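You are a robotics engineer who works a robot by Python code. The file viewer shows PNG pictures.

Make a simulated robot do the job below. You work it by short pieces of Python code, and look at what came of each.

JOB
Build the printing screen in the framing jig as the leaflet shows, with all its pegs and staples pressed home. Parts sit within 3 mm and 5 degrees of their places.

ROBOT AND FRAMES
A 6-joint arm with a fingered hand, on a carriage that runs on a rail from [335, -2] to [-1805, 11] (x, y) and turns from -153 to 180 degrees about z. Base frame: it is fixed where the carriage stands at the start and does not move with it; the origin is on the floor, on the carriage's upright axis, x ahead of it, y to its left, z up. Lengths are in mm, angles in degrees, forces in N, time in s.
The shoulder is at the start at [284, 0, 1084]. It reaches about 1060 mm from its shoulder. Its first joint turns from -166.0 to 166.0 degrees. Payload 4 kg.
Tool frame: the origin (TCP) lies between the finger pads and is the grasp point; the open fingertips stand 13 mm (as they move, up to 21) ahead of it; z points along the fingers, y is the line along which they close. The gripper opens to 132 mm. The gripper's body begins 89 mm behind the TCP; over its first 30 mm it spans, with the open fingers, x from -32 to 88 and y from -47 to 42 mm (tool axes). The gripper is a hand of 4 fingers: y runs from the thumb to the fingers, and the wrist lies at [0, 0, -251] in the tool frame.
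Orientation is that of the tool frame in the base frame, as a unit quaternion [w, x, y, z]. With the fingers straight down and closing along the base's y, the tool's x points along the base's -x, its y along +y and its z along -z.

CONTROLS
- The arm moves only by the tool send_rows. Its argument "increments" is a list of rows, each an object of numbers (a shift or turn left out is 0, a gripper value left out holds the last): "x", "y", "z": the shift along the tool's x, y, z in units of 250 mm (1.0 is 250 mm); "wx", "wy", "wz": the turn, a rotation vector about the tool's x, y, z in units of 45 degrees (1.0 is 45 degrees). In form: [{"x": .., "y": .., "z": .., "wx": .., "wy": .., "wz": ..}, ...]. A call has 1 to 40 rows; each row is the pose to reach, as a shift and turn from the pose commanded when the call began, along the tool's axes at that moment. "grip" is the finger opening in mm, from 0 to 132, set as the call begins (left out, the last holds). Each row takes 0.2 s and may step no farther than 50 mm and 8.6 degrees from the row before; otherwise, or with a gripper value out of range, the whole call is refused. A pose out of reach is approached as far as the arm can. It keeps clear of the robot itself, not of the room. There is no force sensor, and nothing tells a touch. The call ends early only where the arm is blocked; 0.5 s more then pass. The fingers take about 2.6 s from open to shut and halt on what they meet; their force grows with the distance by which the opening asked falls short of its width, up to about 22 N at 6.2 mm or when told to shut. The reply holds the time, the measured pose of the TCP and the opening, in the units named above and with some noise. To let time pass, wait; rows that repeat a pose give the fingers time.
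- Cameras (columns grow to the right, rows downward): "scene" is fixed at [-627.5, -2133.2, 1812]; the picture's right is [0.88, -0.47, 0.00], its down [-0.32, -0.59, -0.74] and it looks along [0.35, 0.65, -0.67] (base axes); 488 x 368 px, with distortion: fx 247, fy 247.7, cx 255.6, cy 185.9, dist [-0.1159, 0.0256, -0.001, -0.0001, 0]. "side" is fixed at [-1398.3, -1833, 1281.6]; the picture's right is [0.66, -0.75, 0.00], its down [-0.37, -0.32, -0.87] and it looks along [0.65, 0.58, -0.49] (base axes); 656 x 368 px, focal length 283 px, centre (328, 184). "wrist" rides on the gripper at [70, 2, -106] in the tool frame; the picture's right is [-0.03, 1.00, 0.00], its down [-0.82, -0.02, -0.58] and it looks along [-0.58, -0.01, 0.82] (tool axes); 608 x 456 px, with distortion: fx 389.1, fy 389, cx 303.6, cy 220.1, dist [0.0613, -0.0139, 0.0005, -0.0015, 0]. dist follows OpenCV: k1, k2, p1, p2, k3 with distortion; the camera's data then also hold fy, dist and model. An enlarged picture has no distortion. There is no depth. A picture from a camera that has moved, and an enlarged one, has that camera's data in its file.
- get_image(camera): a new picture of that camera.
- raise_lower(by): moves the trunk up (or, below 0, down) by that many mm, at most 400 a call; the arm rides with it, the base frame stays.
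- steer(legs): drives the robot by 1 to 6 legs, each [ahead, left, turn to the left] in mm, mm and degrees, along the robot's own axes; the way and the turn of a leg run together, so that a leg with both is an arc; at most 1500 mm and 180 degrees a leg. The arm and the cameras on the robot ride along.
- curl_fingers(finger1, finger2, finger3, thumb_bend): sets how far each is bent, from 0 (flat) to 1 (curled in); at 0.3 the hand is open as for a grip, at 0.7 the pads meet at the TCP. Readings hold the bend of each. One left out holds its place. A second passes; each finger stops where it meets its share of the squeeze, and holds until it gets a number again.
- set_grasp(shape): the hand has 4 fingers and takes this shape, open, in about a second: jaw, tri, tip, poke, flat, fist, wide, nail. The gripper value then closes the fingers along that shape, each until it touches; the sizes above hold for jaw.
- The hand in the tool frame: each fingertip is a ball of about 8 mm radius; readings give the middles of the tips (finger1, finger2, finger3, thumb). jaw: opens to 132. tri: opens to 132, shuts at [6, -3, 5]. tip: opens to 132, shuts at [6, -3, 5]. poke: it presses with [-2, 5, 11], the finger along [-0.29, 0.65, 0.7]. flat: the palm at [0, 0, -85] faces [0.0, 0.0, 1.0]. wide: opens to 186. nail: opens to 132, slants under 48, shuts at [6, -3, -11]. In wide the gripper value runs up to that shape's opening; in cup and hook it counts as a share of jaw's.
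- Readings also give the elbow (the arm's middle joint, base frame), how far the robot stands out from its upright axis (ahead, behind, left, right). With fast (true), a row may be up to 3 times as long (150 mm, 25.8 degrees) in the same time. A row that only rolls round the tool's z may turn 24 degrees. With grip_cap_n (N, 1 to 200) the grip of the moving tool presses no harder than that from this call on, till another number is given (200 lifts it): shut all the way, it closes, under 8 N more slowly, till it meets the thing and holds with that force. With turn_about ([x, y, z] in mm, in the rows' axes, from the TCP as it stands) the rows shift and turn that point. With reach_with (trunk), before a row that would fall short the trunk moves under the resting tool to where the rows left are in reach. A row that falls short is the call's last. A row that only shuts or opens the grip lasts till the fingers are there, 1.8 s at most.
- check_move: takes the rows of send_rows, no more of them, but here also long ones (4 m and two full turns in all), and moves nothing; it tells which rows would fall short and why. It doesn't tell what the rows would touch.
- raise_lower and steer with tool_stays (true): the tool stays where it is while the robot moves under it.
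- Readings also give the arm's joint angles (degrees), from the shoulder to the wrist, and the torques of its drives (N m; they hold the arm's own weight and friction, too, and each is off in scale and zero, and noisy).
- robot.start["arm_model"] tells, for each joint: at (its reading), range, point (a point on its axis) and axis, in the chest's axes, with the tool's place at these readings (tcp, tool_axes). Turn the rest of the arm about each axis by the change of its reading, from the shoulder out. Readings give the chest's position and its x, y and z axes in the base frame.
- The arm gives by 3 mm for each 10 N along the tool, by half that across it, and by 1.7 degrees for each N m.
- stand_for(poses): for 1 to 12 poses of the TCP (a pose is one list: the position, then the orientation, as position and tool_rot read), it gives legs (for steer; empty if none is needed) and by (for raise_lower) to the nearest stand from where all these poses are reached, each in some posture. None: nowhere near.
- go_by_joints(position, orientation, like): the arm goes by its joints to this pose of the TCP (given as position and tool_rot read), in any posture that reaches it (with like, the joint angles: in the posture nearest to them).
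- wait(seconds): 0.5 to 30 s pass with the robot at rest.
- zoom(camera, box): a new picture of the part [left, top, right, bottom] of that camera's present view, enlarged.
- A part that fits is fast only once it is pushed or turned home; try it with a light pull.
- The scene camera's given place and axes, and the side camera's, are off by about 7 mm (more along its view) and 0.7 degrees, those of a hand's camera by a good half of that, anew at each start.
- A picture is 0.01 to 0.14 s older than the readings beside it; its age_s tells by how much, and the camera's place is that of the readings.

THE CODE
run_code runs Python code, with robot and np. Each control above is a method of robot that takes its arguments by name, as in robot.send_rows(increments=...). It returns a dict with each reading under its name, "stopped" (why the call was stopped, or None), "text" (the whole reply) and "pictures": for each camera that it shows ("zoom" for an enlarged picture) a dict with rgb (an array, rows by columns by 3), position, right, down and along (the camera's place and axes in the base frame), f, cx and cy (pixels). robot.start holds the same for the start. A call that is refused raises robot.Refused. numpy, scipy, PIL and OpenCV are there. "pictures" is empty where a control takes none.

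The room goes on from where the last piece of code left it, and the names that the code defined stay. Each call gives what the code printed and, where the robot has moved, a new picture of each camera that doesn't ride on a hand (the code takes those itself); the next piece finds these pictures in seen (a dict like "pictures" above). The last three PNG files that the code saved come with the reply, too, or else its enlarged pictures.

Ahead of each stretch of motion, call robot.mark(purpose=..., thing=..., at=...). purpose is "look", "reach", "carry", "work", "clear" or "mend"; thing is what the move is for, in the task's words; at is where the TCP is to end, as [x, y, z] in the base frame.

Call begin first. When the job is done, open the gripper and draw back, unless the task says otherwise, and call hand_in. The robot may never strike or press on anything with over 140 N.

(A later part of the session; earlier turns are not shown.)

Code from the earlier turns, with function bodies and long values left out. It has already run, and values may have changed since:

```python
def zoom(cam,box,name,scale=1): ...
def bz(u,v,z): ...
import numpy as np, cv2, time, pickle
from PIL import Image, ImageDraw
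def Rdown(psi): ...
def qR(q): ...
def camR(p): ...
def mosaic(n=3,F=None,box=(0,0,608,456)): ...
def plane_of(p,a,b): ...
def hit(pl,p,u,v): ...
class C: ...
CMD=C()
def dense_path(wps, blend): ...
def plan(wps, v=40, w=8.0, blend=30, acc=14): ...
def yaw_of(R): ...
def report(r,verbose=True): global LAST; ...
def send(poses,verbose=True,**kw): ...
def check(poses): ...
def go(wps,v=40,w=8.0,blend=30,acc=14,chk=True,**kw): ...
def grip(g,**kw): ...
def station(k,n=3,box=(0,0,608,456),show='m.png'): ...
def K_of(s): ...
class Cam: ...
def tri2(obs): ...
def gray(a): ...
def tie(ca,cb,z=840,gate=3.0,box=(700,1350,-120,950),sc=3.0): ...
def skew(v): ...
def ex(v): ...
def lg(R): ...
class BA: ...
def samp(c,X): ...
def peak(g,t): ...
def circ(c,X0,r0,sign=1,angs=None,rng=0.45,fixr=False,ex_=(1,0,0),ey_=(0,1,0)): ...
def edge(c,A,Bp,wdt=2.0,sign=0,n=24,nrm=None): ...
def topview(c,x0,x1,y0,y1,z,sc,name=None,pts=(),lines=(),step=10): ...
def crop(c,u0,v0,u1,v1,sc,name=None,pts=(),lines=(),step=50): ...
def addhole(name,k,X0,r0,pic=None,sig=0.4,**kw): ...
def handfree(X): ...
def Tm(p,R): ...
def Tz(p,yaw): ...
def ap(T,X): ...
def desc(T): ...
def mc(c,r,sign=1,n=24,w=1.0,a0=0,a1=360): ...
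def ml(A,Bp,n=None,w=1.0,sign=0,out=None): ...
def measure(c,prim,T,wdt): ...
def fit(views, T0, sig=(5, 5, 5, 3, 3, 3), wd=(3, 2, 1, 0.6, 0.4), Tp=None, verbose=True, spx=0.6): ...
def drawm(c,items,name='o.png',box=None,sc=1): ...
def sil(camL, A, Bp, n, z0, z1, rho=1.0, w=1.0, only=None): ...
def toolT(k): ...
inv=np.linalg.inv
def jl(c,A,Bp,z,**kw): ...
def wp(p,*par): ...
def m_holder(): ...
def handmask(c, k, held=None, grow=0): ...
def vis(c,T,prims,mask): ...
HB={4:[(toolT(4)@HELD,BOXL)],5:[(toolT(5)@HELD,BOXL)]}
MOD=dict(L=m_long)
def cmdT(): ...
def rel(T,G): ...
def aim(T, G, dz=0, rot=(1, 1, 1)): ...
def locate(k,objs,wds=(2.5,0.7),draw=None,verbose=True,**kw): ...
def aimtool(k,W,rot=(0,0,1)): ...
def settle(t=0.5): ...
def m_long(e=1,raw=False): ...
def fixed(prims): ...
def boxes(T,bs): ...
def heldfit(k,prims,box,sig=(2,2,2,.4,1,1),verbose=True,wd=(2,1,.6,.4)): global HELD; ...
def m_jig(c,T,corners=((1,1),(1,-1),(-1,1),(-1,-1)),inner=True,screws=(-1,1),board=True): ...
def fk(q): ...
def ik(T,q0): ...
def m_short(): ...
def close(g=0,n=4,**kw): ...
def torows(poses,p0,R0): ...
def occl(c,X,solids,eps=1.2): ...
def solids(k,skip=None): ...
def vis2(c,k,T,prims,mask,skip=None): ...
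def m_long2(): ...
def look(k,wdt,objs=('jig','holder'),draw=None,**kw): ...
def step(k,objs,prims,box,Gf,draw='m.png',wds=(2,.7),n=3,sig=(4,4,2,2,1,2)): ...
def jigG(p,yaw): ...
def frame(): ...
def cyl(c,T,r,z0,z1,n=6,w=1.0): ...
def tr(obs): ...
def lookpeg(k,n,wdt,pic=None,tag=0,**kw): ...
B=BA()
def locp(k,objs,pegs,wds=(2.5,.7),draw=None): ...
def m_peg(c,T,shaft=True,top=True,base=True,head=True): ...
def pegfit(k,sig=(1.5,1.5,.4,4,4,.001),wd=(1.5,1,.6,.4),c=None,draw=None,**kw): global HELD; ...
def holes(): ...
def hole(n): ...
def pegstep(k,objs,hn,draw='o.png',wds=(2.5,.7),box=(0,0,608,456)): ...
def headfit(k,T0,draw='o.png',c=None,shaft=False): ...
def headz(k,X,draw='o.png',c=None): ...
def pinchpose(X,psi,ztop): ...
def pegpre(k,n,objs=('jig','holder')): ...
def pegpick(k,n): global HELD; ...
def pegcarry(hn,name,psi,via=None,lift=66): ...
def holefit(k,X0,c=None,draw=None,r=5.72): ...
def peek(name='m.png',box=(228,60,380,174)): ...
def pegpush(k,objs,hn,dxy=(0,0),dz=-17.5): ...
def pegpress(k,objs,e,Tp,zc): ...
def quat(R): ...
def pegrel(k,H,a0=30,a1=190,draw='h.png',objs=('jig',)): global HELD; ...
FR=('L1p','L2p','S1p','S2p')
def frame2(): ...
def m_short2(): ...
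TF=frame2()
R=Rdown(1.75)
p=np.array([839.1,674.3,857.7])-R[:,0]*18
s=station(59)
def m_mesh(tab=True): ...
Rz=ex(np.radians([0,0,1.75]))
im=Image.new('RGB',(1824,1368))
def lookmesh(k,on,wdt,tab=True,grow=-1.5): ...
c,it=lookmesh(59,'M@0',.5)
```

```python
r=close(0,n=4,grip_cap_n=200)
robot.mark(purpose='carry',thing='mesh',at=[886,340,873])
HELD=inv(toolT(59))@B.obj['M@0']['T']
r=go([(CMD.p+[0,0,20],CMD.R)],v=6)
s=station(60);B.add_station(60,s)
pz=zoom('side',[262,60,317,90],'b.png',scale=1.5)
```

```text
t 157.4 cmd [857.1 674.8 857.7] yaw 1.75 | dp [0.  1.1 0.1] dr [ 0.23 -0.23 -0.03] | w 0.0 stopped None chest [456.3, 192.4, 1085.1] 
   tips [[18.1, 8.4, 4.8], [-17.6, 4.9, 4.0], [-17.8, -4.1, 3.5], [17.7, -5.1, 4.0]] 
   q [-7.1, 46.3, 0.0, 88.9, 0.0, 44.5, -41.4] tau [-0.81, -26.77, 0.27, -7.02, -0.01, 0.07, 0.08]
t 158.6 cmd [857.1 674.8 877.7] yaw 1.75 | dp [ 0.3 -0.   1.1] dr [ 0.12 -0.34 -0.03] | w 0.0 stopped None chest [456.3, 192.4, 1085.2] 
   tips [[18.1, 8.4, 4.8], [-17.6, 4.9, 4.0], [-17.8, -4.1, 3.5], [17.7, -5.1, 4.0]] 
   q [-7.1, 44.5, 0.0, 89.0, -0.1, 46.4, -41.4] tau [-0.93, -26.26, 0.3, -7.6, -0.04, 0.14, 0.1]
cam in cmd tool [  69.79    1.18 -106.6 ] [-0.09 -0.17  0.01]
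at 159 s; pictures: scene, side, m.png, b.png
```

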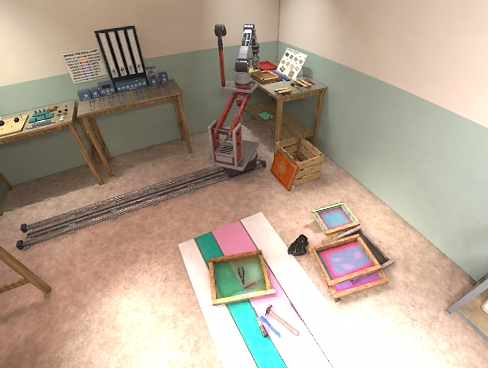

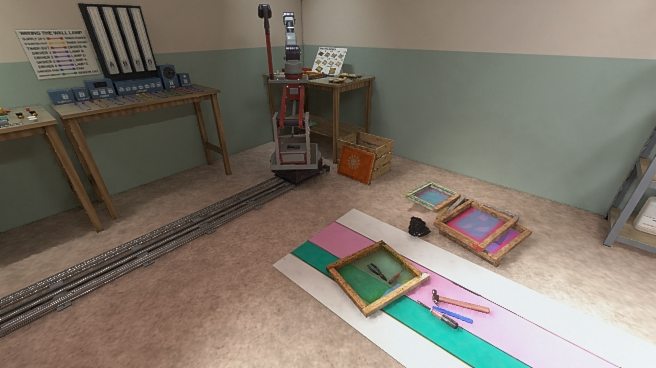

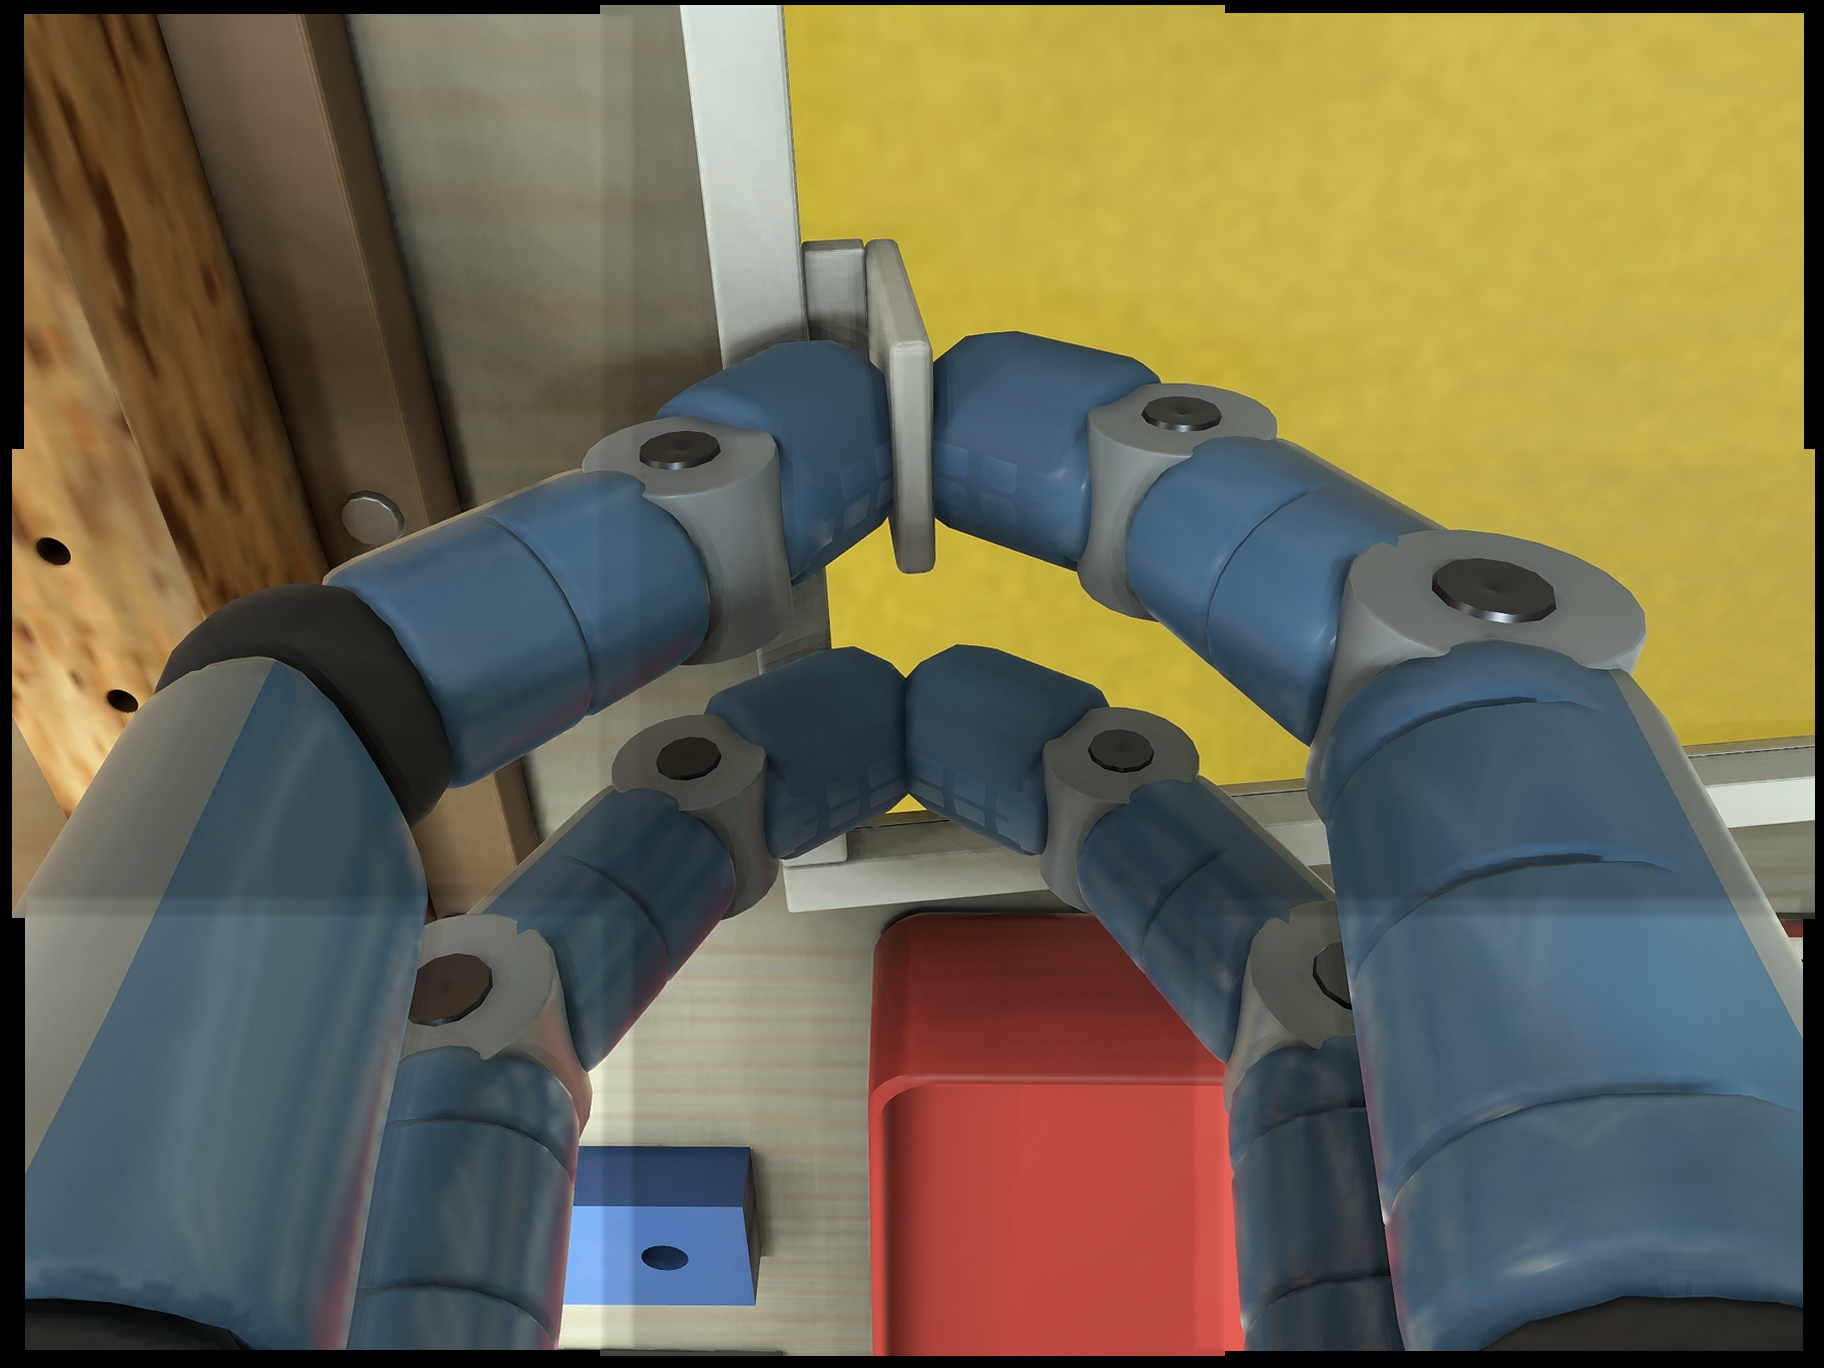

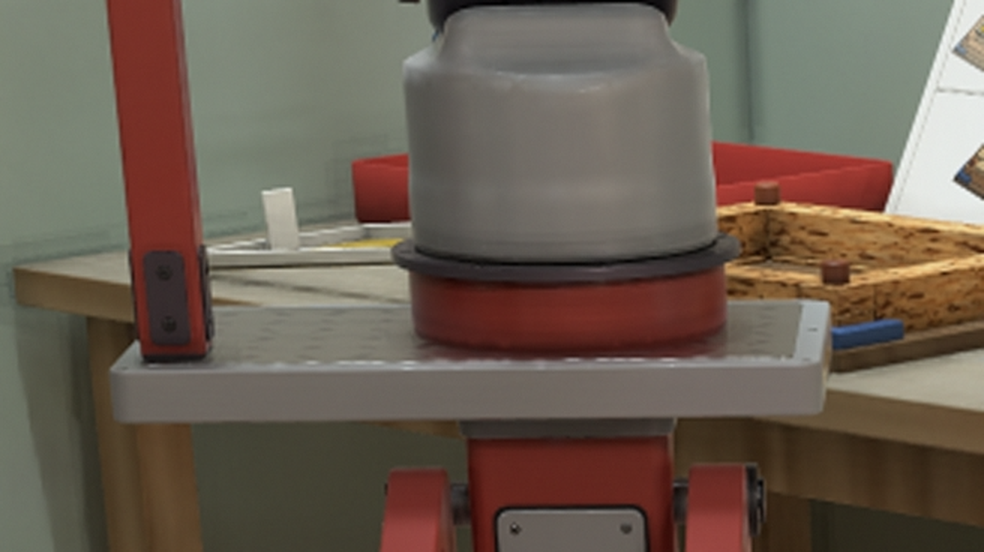

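```python
locate(60,FR+('holder',),wds=(2,.7),draw=None,verbose=False);B.show([60])
OT=Tz([0,19.15,21],0)   # pinch point in the mesh frame
BOXM=[((-89.3,0,-10),(89.3,238,0)),((-12,17,0),(12,21.3,29.6))]
def meshfit(k,rx0=None,wd=(3,2,1,.6,.4),sig=(1.5,1.5,1.5,6,2,2),draw='m.png',extra=None):
    global HELD
    c=B.C(k);T0=toolT(k)@HELD@OT
    if rx0 is not None: T0=T0@Tm([0,0,0],ex(np.radians([rx0,0,0])))
    mk=handmask(c,k,None,grow=-2)
    pr=fixed(m_mesh());pr=[dict(p,X=p['X']-OT[:3,3]) for i,p in enumerate(pr) if i!=7]
    tb=pr[7:];pr=vis(c,T0,pr[:7],mk)+tb
    if extra: pr+=extra
    T=fit([(c,pr)],T0,sig=sig,wd=wd,verbose=2);HELD=inv(toolT(k))@T@inv(OT);HB[k]=boxes(T@inv(OT),BOXM)
    if draw: drawm(c,[(T,pr)],draw)
    T=T@inv(OT);print('mesh',desc(T),'pinch in tool',ap(HELD,OT[:3,3]).round(2),'\n low corners',ap(T,[[-89,0,-10],[89,0,-10],[-89,238,-10],[89,238,-10]]).round(1).tolist())
    return T
T=meshfit(60,rx0=-5)
```

```text
60 -rep [-0.4   0.25  0.04] [ 0.01  0.   -0.02] -read [-0.47  0.14 -0.45]  tool-cmd [-0.16  0.09  0.65] [ 0.1  -0.17 -0.03]
p [838.25 675.34 872.88] rpy [-5.74 -0.48  1.76] | n 78 med px 0.57 inl 0.74 sd [0.17 0.04 0.39 0.12 0.14 0.09]
   per prim [(13, 0.0), (7, 0.1), (3, 0.9), (12, -0.1), (9, 1.1), (12, 2.7), (5, 0.0), (12, -0.9), (5, -2.2)]
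mesh p [839.06 654.2  853.9 ] rpy [-5.74 -0.48  1.76] pinch in tool [18.68  0.95  5.41] 
 low corners [[750.2, 650.5, 843.2], [928.1, 655.9, 844.7], [743.2, 887.2, 819.4], [921.1, 892.6, 820.9]]
at 159 s; pictures: m.png
```

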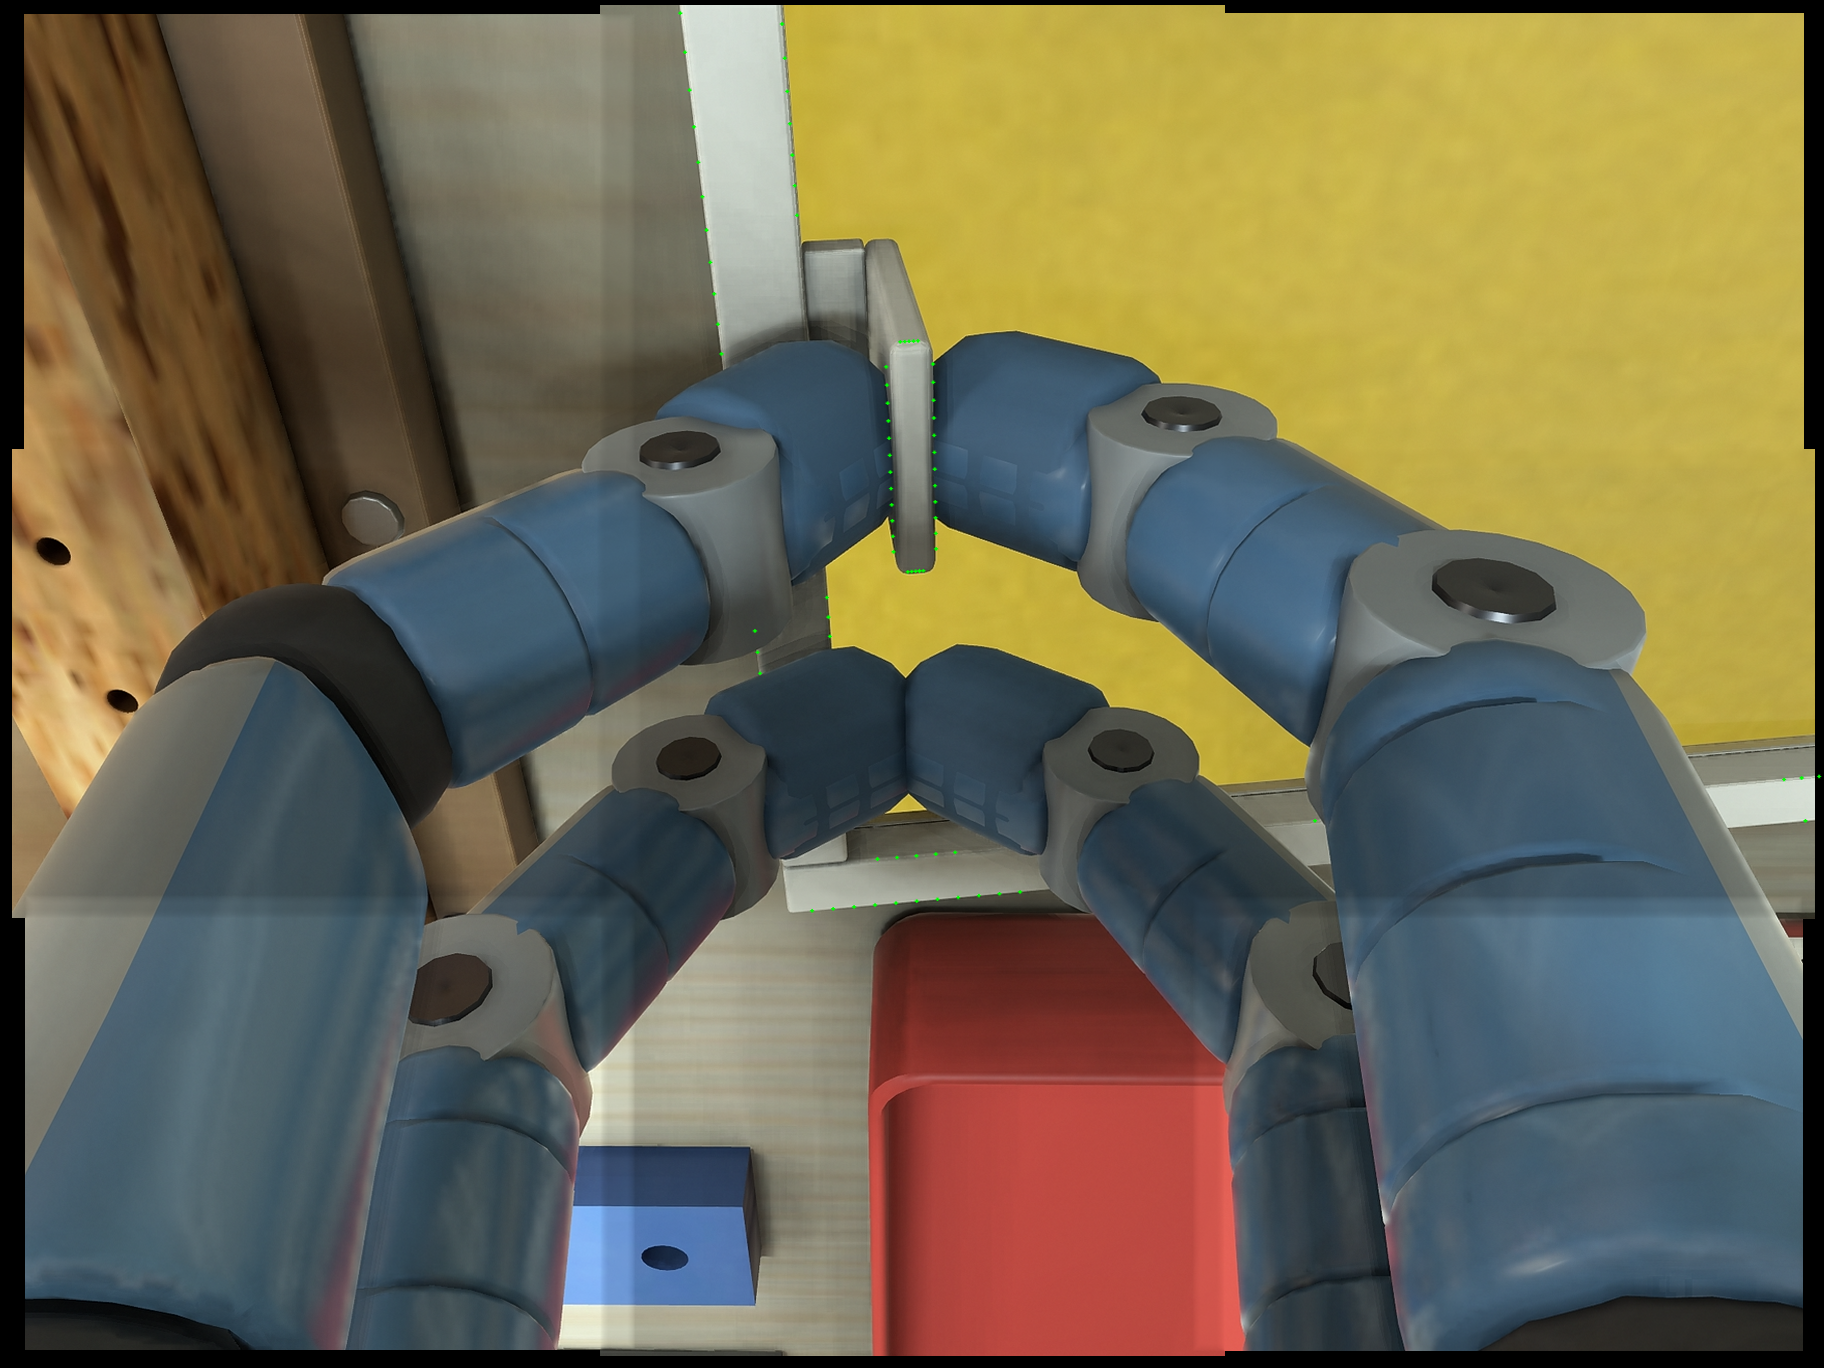

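```python
def about(X,rv,d=(0,0,0)):
    D=ex(np.radians(np.array(rv,float)));return np.array(X)+d+D@(CMD.p-np.array(X)),D@CMD.R
def pinchX(): return CMD.p+CMD.R@[18,0.5,4.7]
ax=ex(np.radians([0,0,1.75]))[:,0]
r=go([about(pinchX(),ax*8,[0,0,10])],v=4,w=2)
s=station(61,show=None);B.add_station(61,s);locate(61,FR+('holder',),wds=(2,.7),draw=None,verbose=False)
pz=zoom('side',[262,60,317,90],'b.png',scale=1.5)
H0=HELD.copy()
for rx in (0,-3,-6,-9):
    HELD=H0.copy();T=meshfit(61,rx0=rx,draw=f'z{-rx}.png' if rx in(-9,) else None)
```

```text
t 160.0 cmd [857.1 674.2 887.6] yaw 1.75 | dp [-0.4  1.6 -0.5] dr [-0.09 -0.12 -0.04] | w 0.0 stopped None chest [456.4, 192.4, 1085.1] 
   tips [[18.0, 9.3, 4.8], [-17.6, 4.9, 4.0], [-17.8, -4.1, 3.5], [17.7, -5.1, 4.0]] 
   q [-4.9, 41.2, 0.0, 94.3, 8.4, 38.9, -49.8] tau [-0.65, -26.1, -0.12, -7.45, 0.13, -0.11, 0.08]
cam in cmd tool [  69.54    1.7  -106.11] [ 0.17 -0.15  0.07]
p [838.31 677.03 883.6 ] rpy [-6.33 -0.41  1.5 ] | n 78 med px 0.68 inl 0.72 sd [0.14 0.03 0.29 0.12 0.1  0.09]
   per prim [(13, -0.0), (7, 2.6), (3, 2.5), (12, -0.1), (9, 1.2), (12, 3.1), (5, 0.3), (12, -0.8), (5, -0.7)]
mesh p [839.01 655.69 864.84] rpy [-6.33 -0.41  1.5 ] pinch in tool [19.05  1.12  4.49] 
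 low corners [[750.1, 652.3, 854.3], [928.1, 656.9, 855.5], [744.1, 888.7, 828.0], [922.1, 893.4, 829.3]]
p [838.31 677.02 883.61] rpy [-6.33 -0.41  1.5 ] | n 79 med px 0.64 inl 0.73 sd [0.14 0.03 0.28 0.11 0.1  0.09]
   per prim [(13, -0.0), (7, 2.6), (3, 2.5), (13, -0.1), (9, 1.2), (12, 3.1), (5, 0.3), (12, -0.8), (5, -0.7)]
mesh p [839.   655.69 864.85] rpy [-6.33 -0.41  1.5 ] pinch in tool [19.06  1.12  4.48] 
 low corners [[750.1, 652.3, 854.3], [928.1, 656.9, 855.5], [744.1, 888.7, 828.0], [922.1, 893.4, 829.3]]
p [838.31 677.02 883.61] rpy [-6.32 -0.41  1.5 ] | n 85 med px 0.61 inl 0.74 sd [0.13 0.03 0.26 0.1  0.1  0.09]
   per prim [(13, -0.0), (7, 2.6), (3, 2.5), (16, -0.1), (12, 1.1), (12, 3.1), (5, 0.3), (12, -0.8), (5, -0.7)]
mesh p [839.   655.69 864.85] rpy [-6.32 -0.41  1.5 ] pinch in tool [19.06  1.12  4.48] 
 low corners [[750.1, 652.3, 854.3], [928.1, 656.9, 855.5], [744.1, 888.7, 828.1], [922.1, 893.4, 829.3]]
p [838.3  677.03 883.62] rpy [-6.3  -0.4   1.53] | n 85 med px 0.63 inl 0.74 sd [0.13 0.03 0.27 0.13 0.1  0.12]
   per prim [(12, -0.0), (7, 2.6), (3, 2.3), (16, -0.1), (13, 1.1), (12, 3.1), (5, 0.3), (12, -0.9), (5, -0.7)]
mesh p [839.   655.7  864.85] rpy [-6.3  -0.4   1.53] pinch in tool [19.07  1.12  4.46] 
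 low corners [[750.1, 652.2, 854.3], [928.1, 657.0, 855.5], [744.0, 888.7, 828.2], [921.9, 893.5, 829.4]]
at 160 s; pictures: scene, side, b.png, z9.png
```

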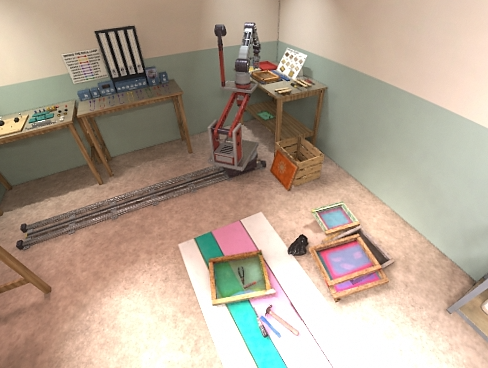

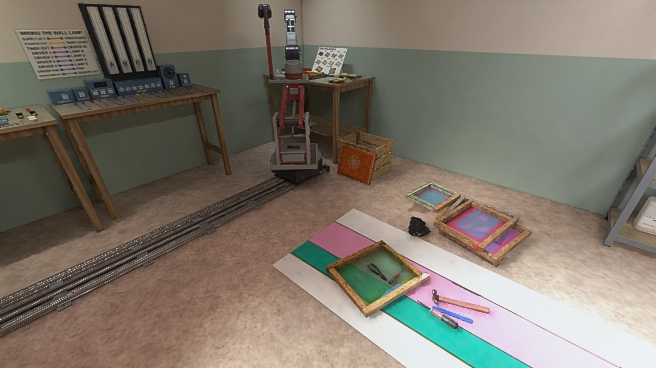

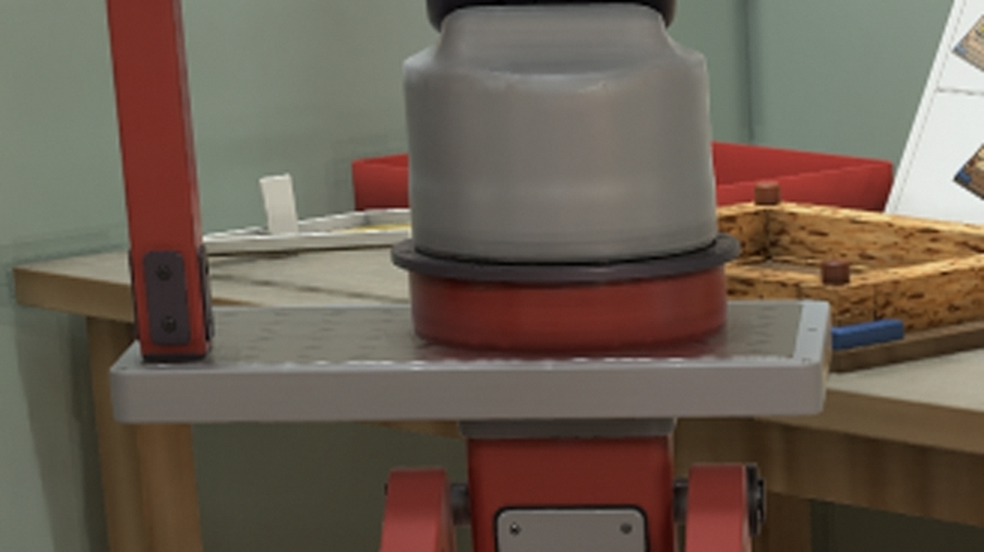

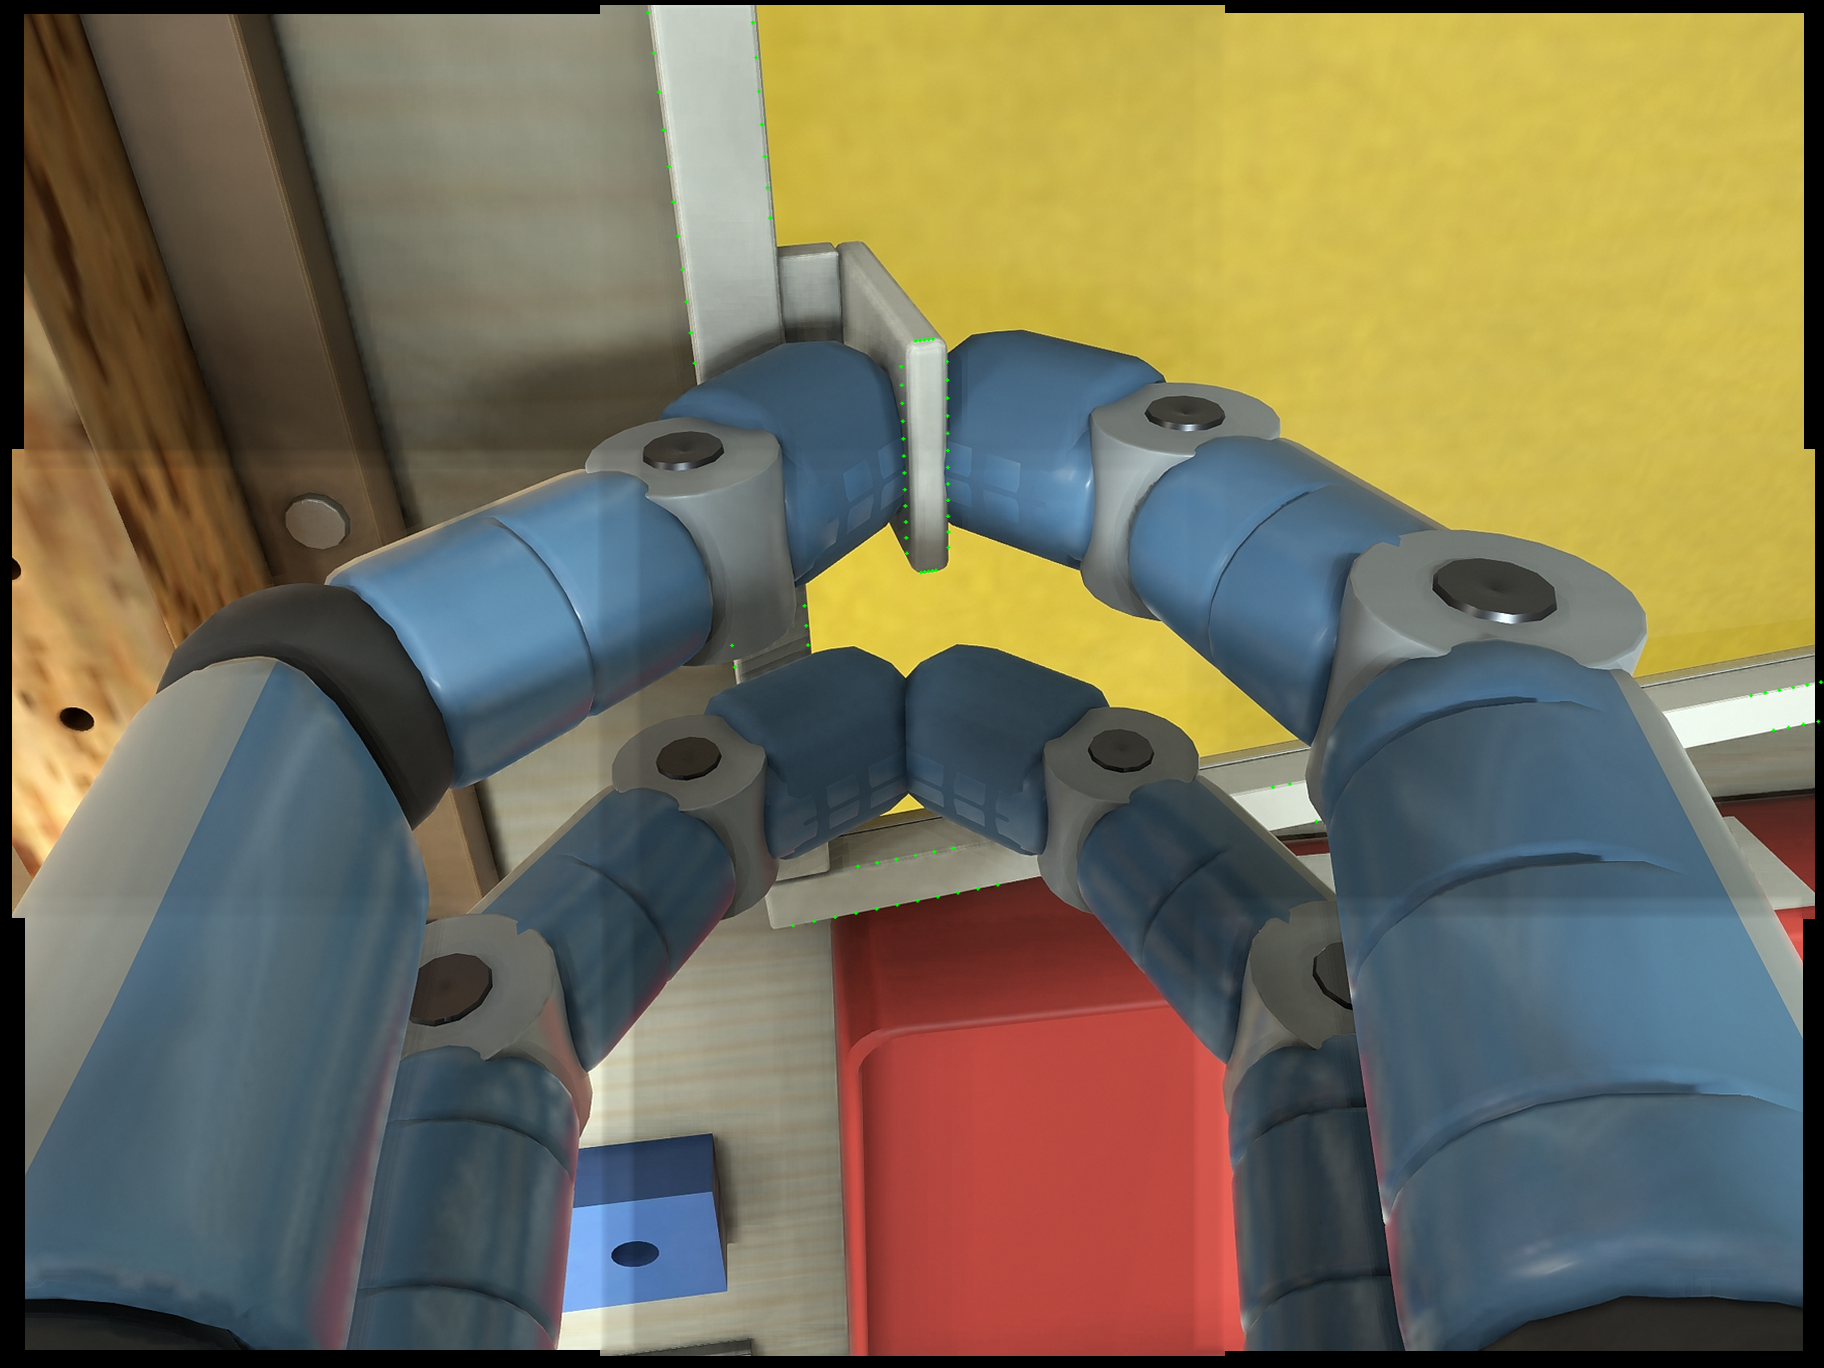

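```python
def meshG(yb,zfar,tilt,dx=0):
    # near bottom edge at frame y=yb, far bottom edge at height zfar
    Rr=TF[:3,:3]@ex(np.radians([tilt,0,0]));b=ap(TF,[dx,yb,0]);b[2]=zfar-238*np.sin(np.radians(tilt))
    return Tm(b+Rr@[0,0,10],Rr)
G=meshG(-123,884,-4.5)
p1,R1=aim(T,G)
print(p1,desc(Tm(p1,R1)))
robot.mark(purpose='carry',thing='mesh',at=list((p1-[0,0,65]).round(1)))
r=go([(CMD.p+[0,0,76],CMD.R),(p1+[0,0,22],R1),(p1,R1)],v=[14,26,10],blend=20,acc=7)
s=station(62,show=None);B.add_station(62,s);HB[62]=boxes(toolT(62)@HELD,BOXM)
locate(62,FR+('holder',),wds=(2.5,1.2,.7),draw='a.png')
T=meshfit(62)
pz=zoom('scene',[240,55,290,90],'b.png',scale=2)
```

```text
[886.39 334.68 935.8 ] p [886.39 334.68 935.8 ] rpy [170.2   -0.4  179.87]
t 164.7 cmd [886.4 334.7 935.8] yaw -0.20 | dp [-0.7  1.7  1.1] dr [-0.4  -0.25 -0.2 ] | w 0.0 stopped None chest [456.3, 192.4, 1085.2] 
   tips [[18.0, 9.3, 4.8], [-17.6, 4.9, 4.0], [-17.8, -4.1, 3.5], [17.7, -5.1, 4.0]] 
   q [29.8, 21.1, 0.0, 123.1, 16.3, 34.7, -89.7] tau [-0.81, -16.41, -0.05, -6.75, 0.09, 0.07, 0.05]
cam in cmd tool [  70.59    4.41 -105.71] [ 0.27 -0.34  0.16]
mount [1.94 2.47 1.88] [ 0.8  -0.19 -0.09]
62 -rep [-0.18 -0.49  0.17] [-0.03  0.03  0.02] -read [ 0.2  -0.03 -0.66]  tool-cmd [-0.5   1.69  0.44] [-0.3  -0.28 -0.19]
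('L1p', 62, 0) []
('L2p', 62, 0) []
('S1p', 62, 0) []
('S2p', 62, 0) [(24, -0.0), (24, -0.0), (20, 0.1)]
('holder', 62, 0) [(45, -0.0), (25, -0.1)]
p [866.8  338.08 932.29] rpy [-5.41  0.05 -0.35] | n 87 med px 0.42 inl 0.75 sd [0.13 0.03 0.25 0.13 0.09 0.12]
   per prim [(12, 0.0), (7, 3.1), (3, 2.8), (17, -0.1), (14, 1.1), (12, 3.6), (5, 0.2), (12, -0.2), (5, -0.4)]
mesh p [866.65 317.03 913.19] rpy [-5.41  0.05 -0.35] pinch in tool [19.1   0.92  4.19] 
 low corners [[777.6, 316.6, 903.3], [955.6, 315.6, 903.2], [779.1, 553.6, 880.9], [957.1, 552.5, 880.7]]
at 165 s; pictures: scene, side, a.png, m.png, b.png
```

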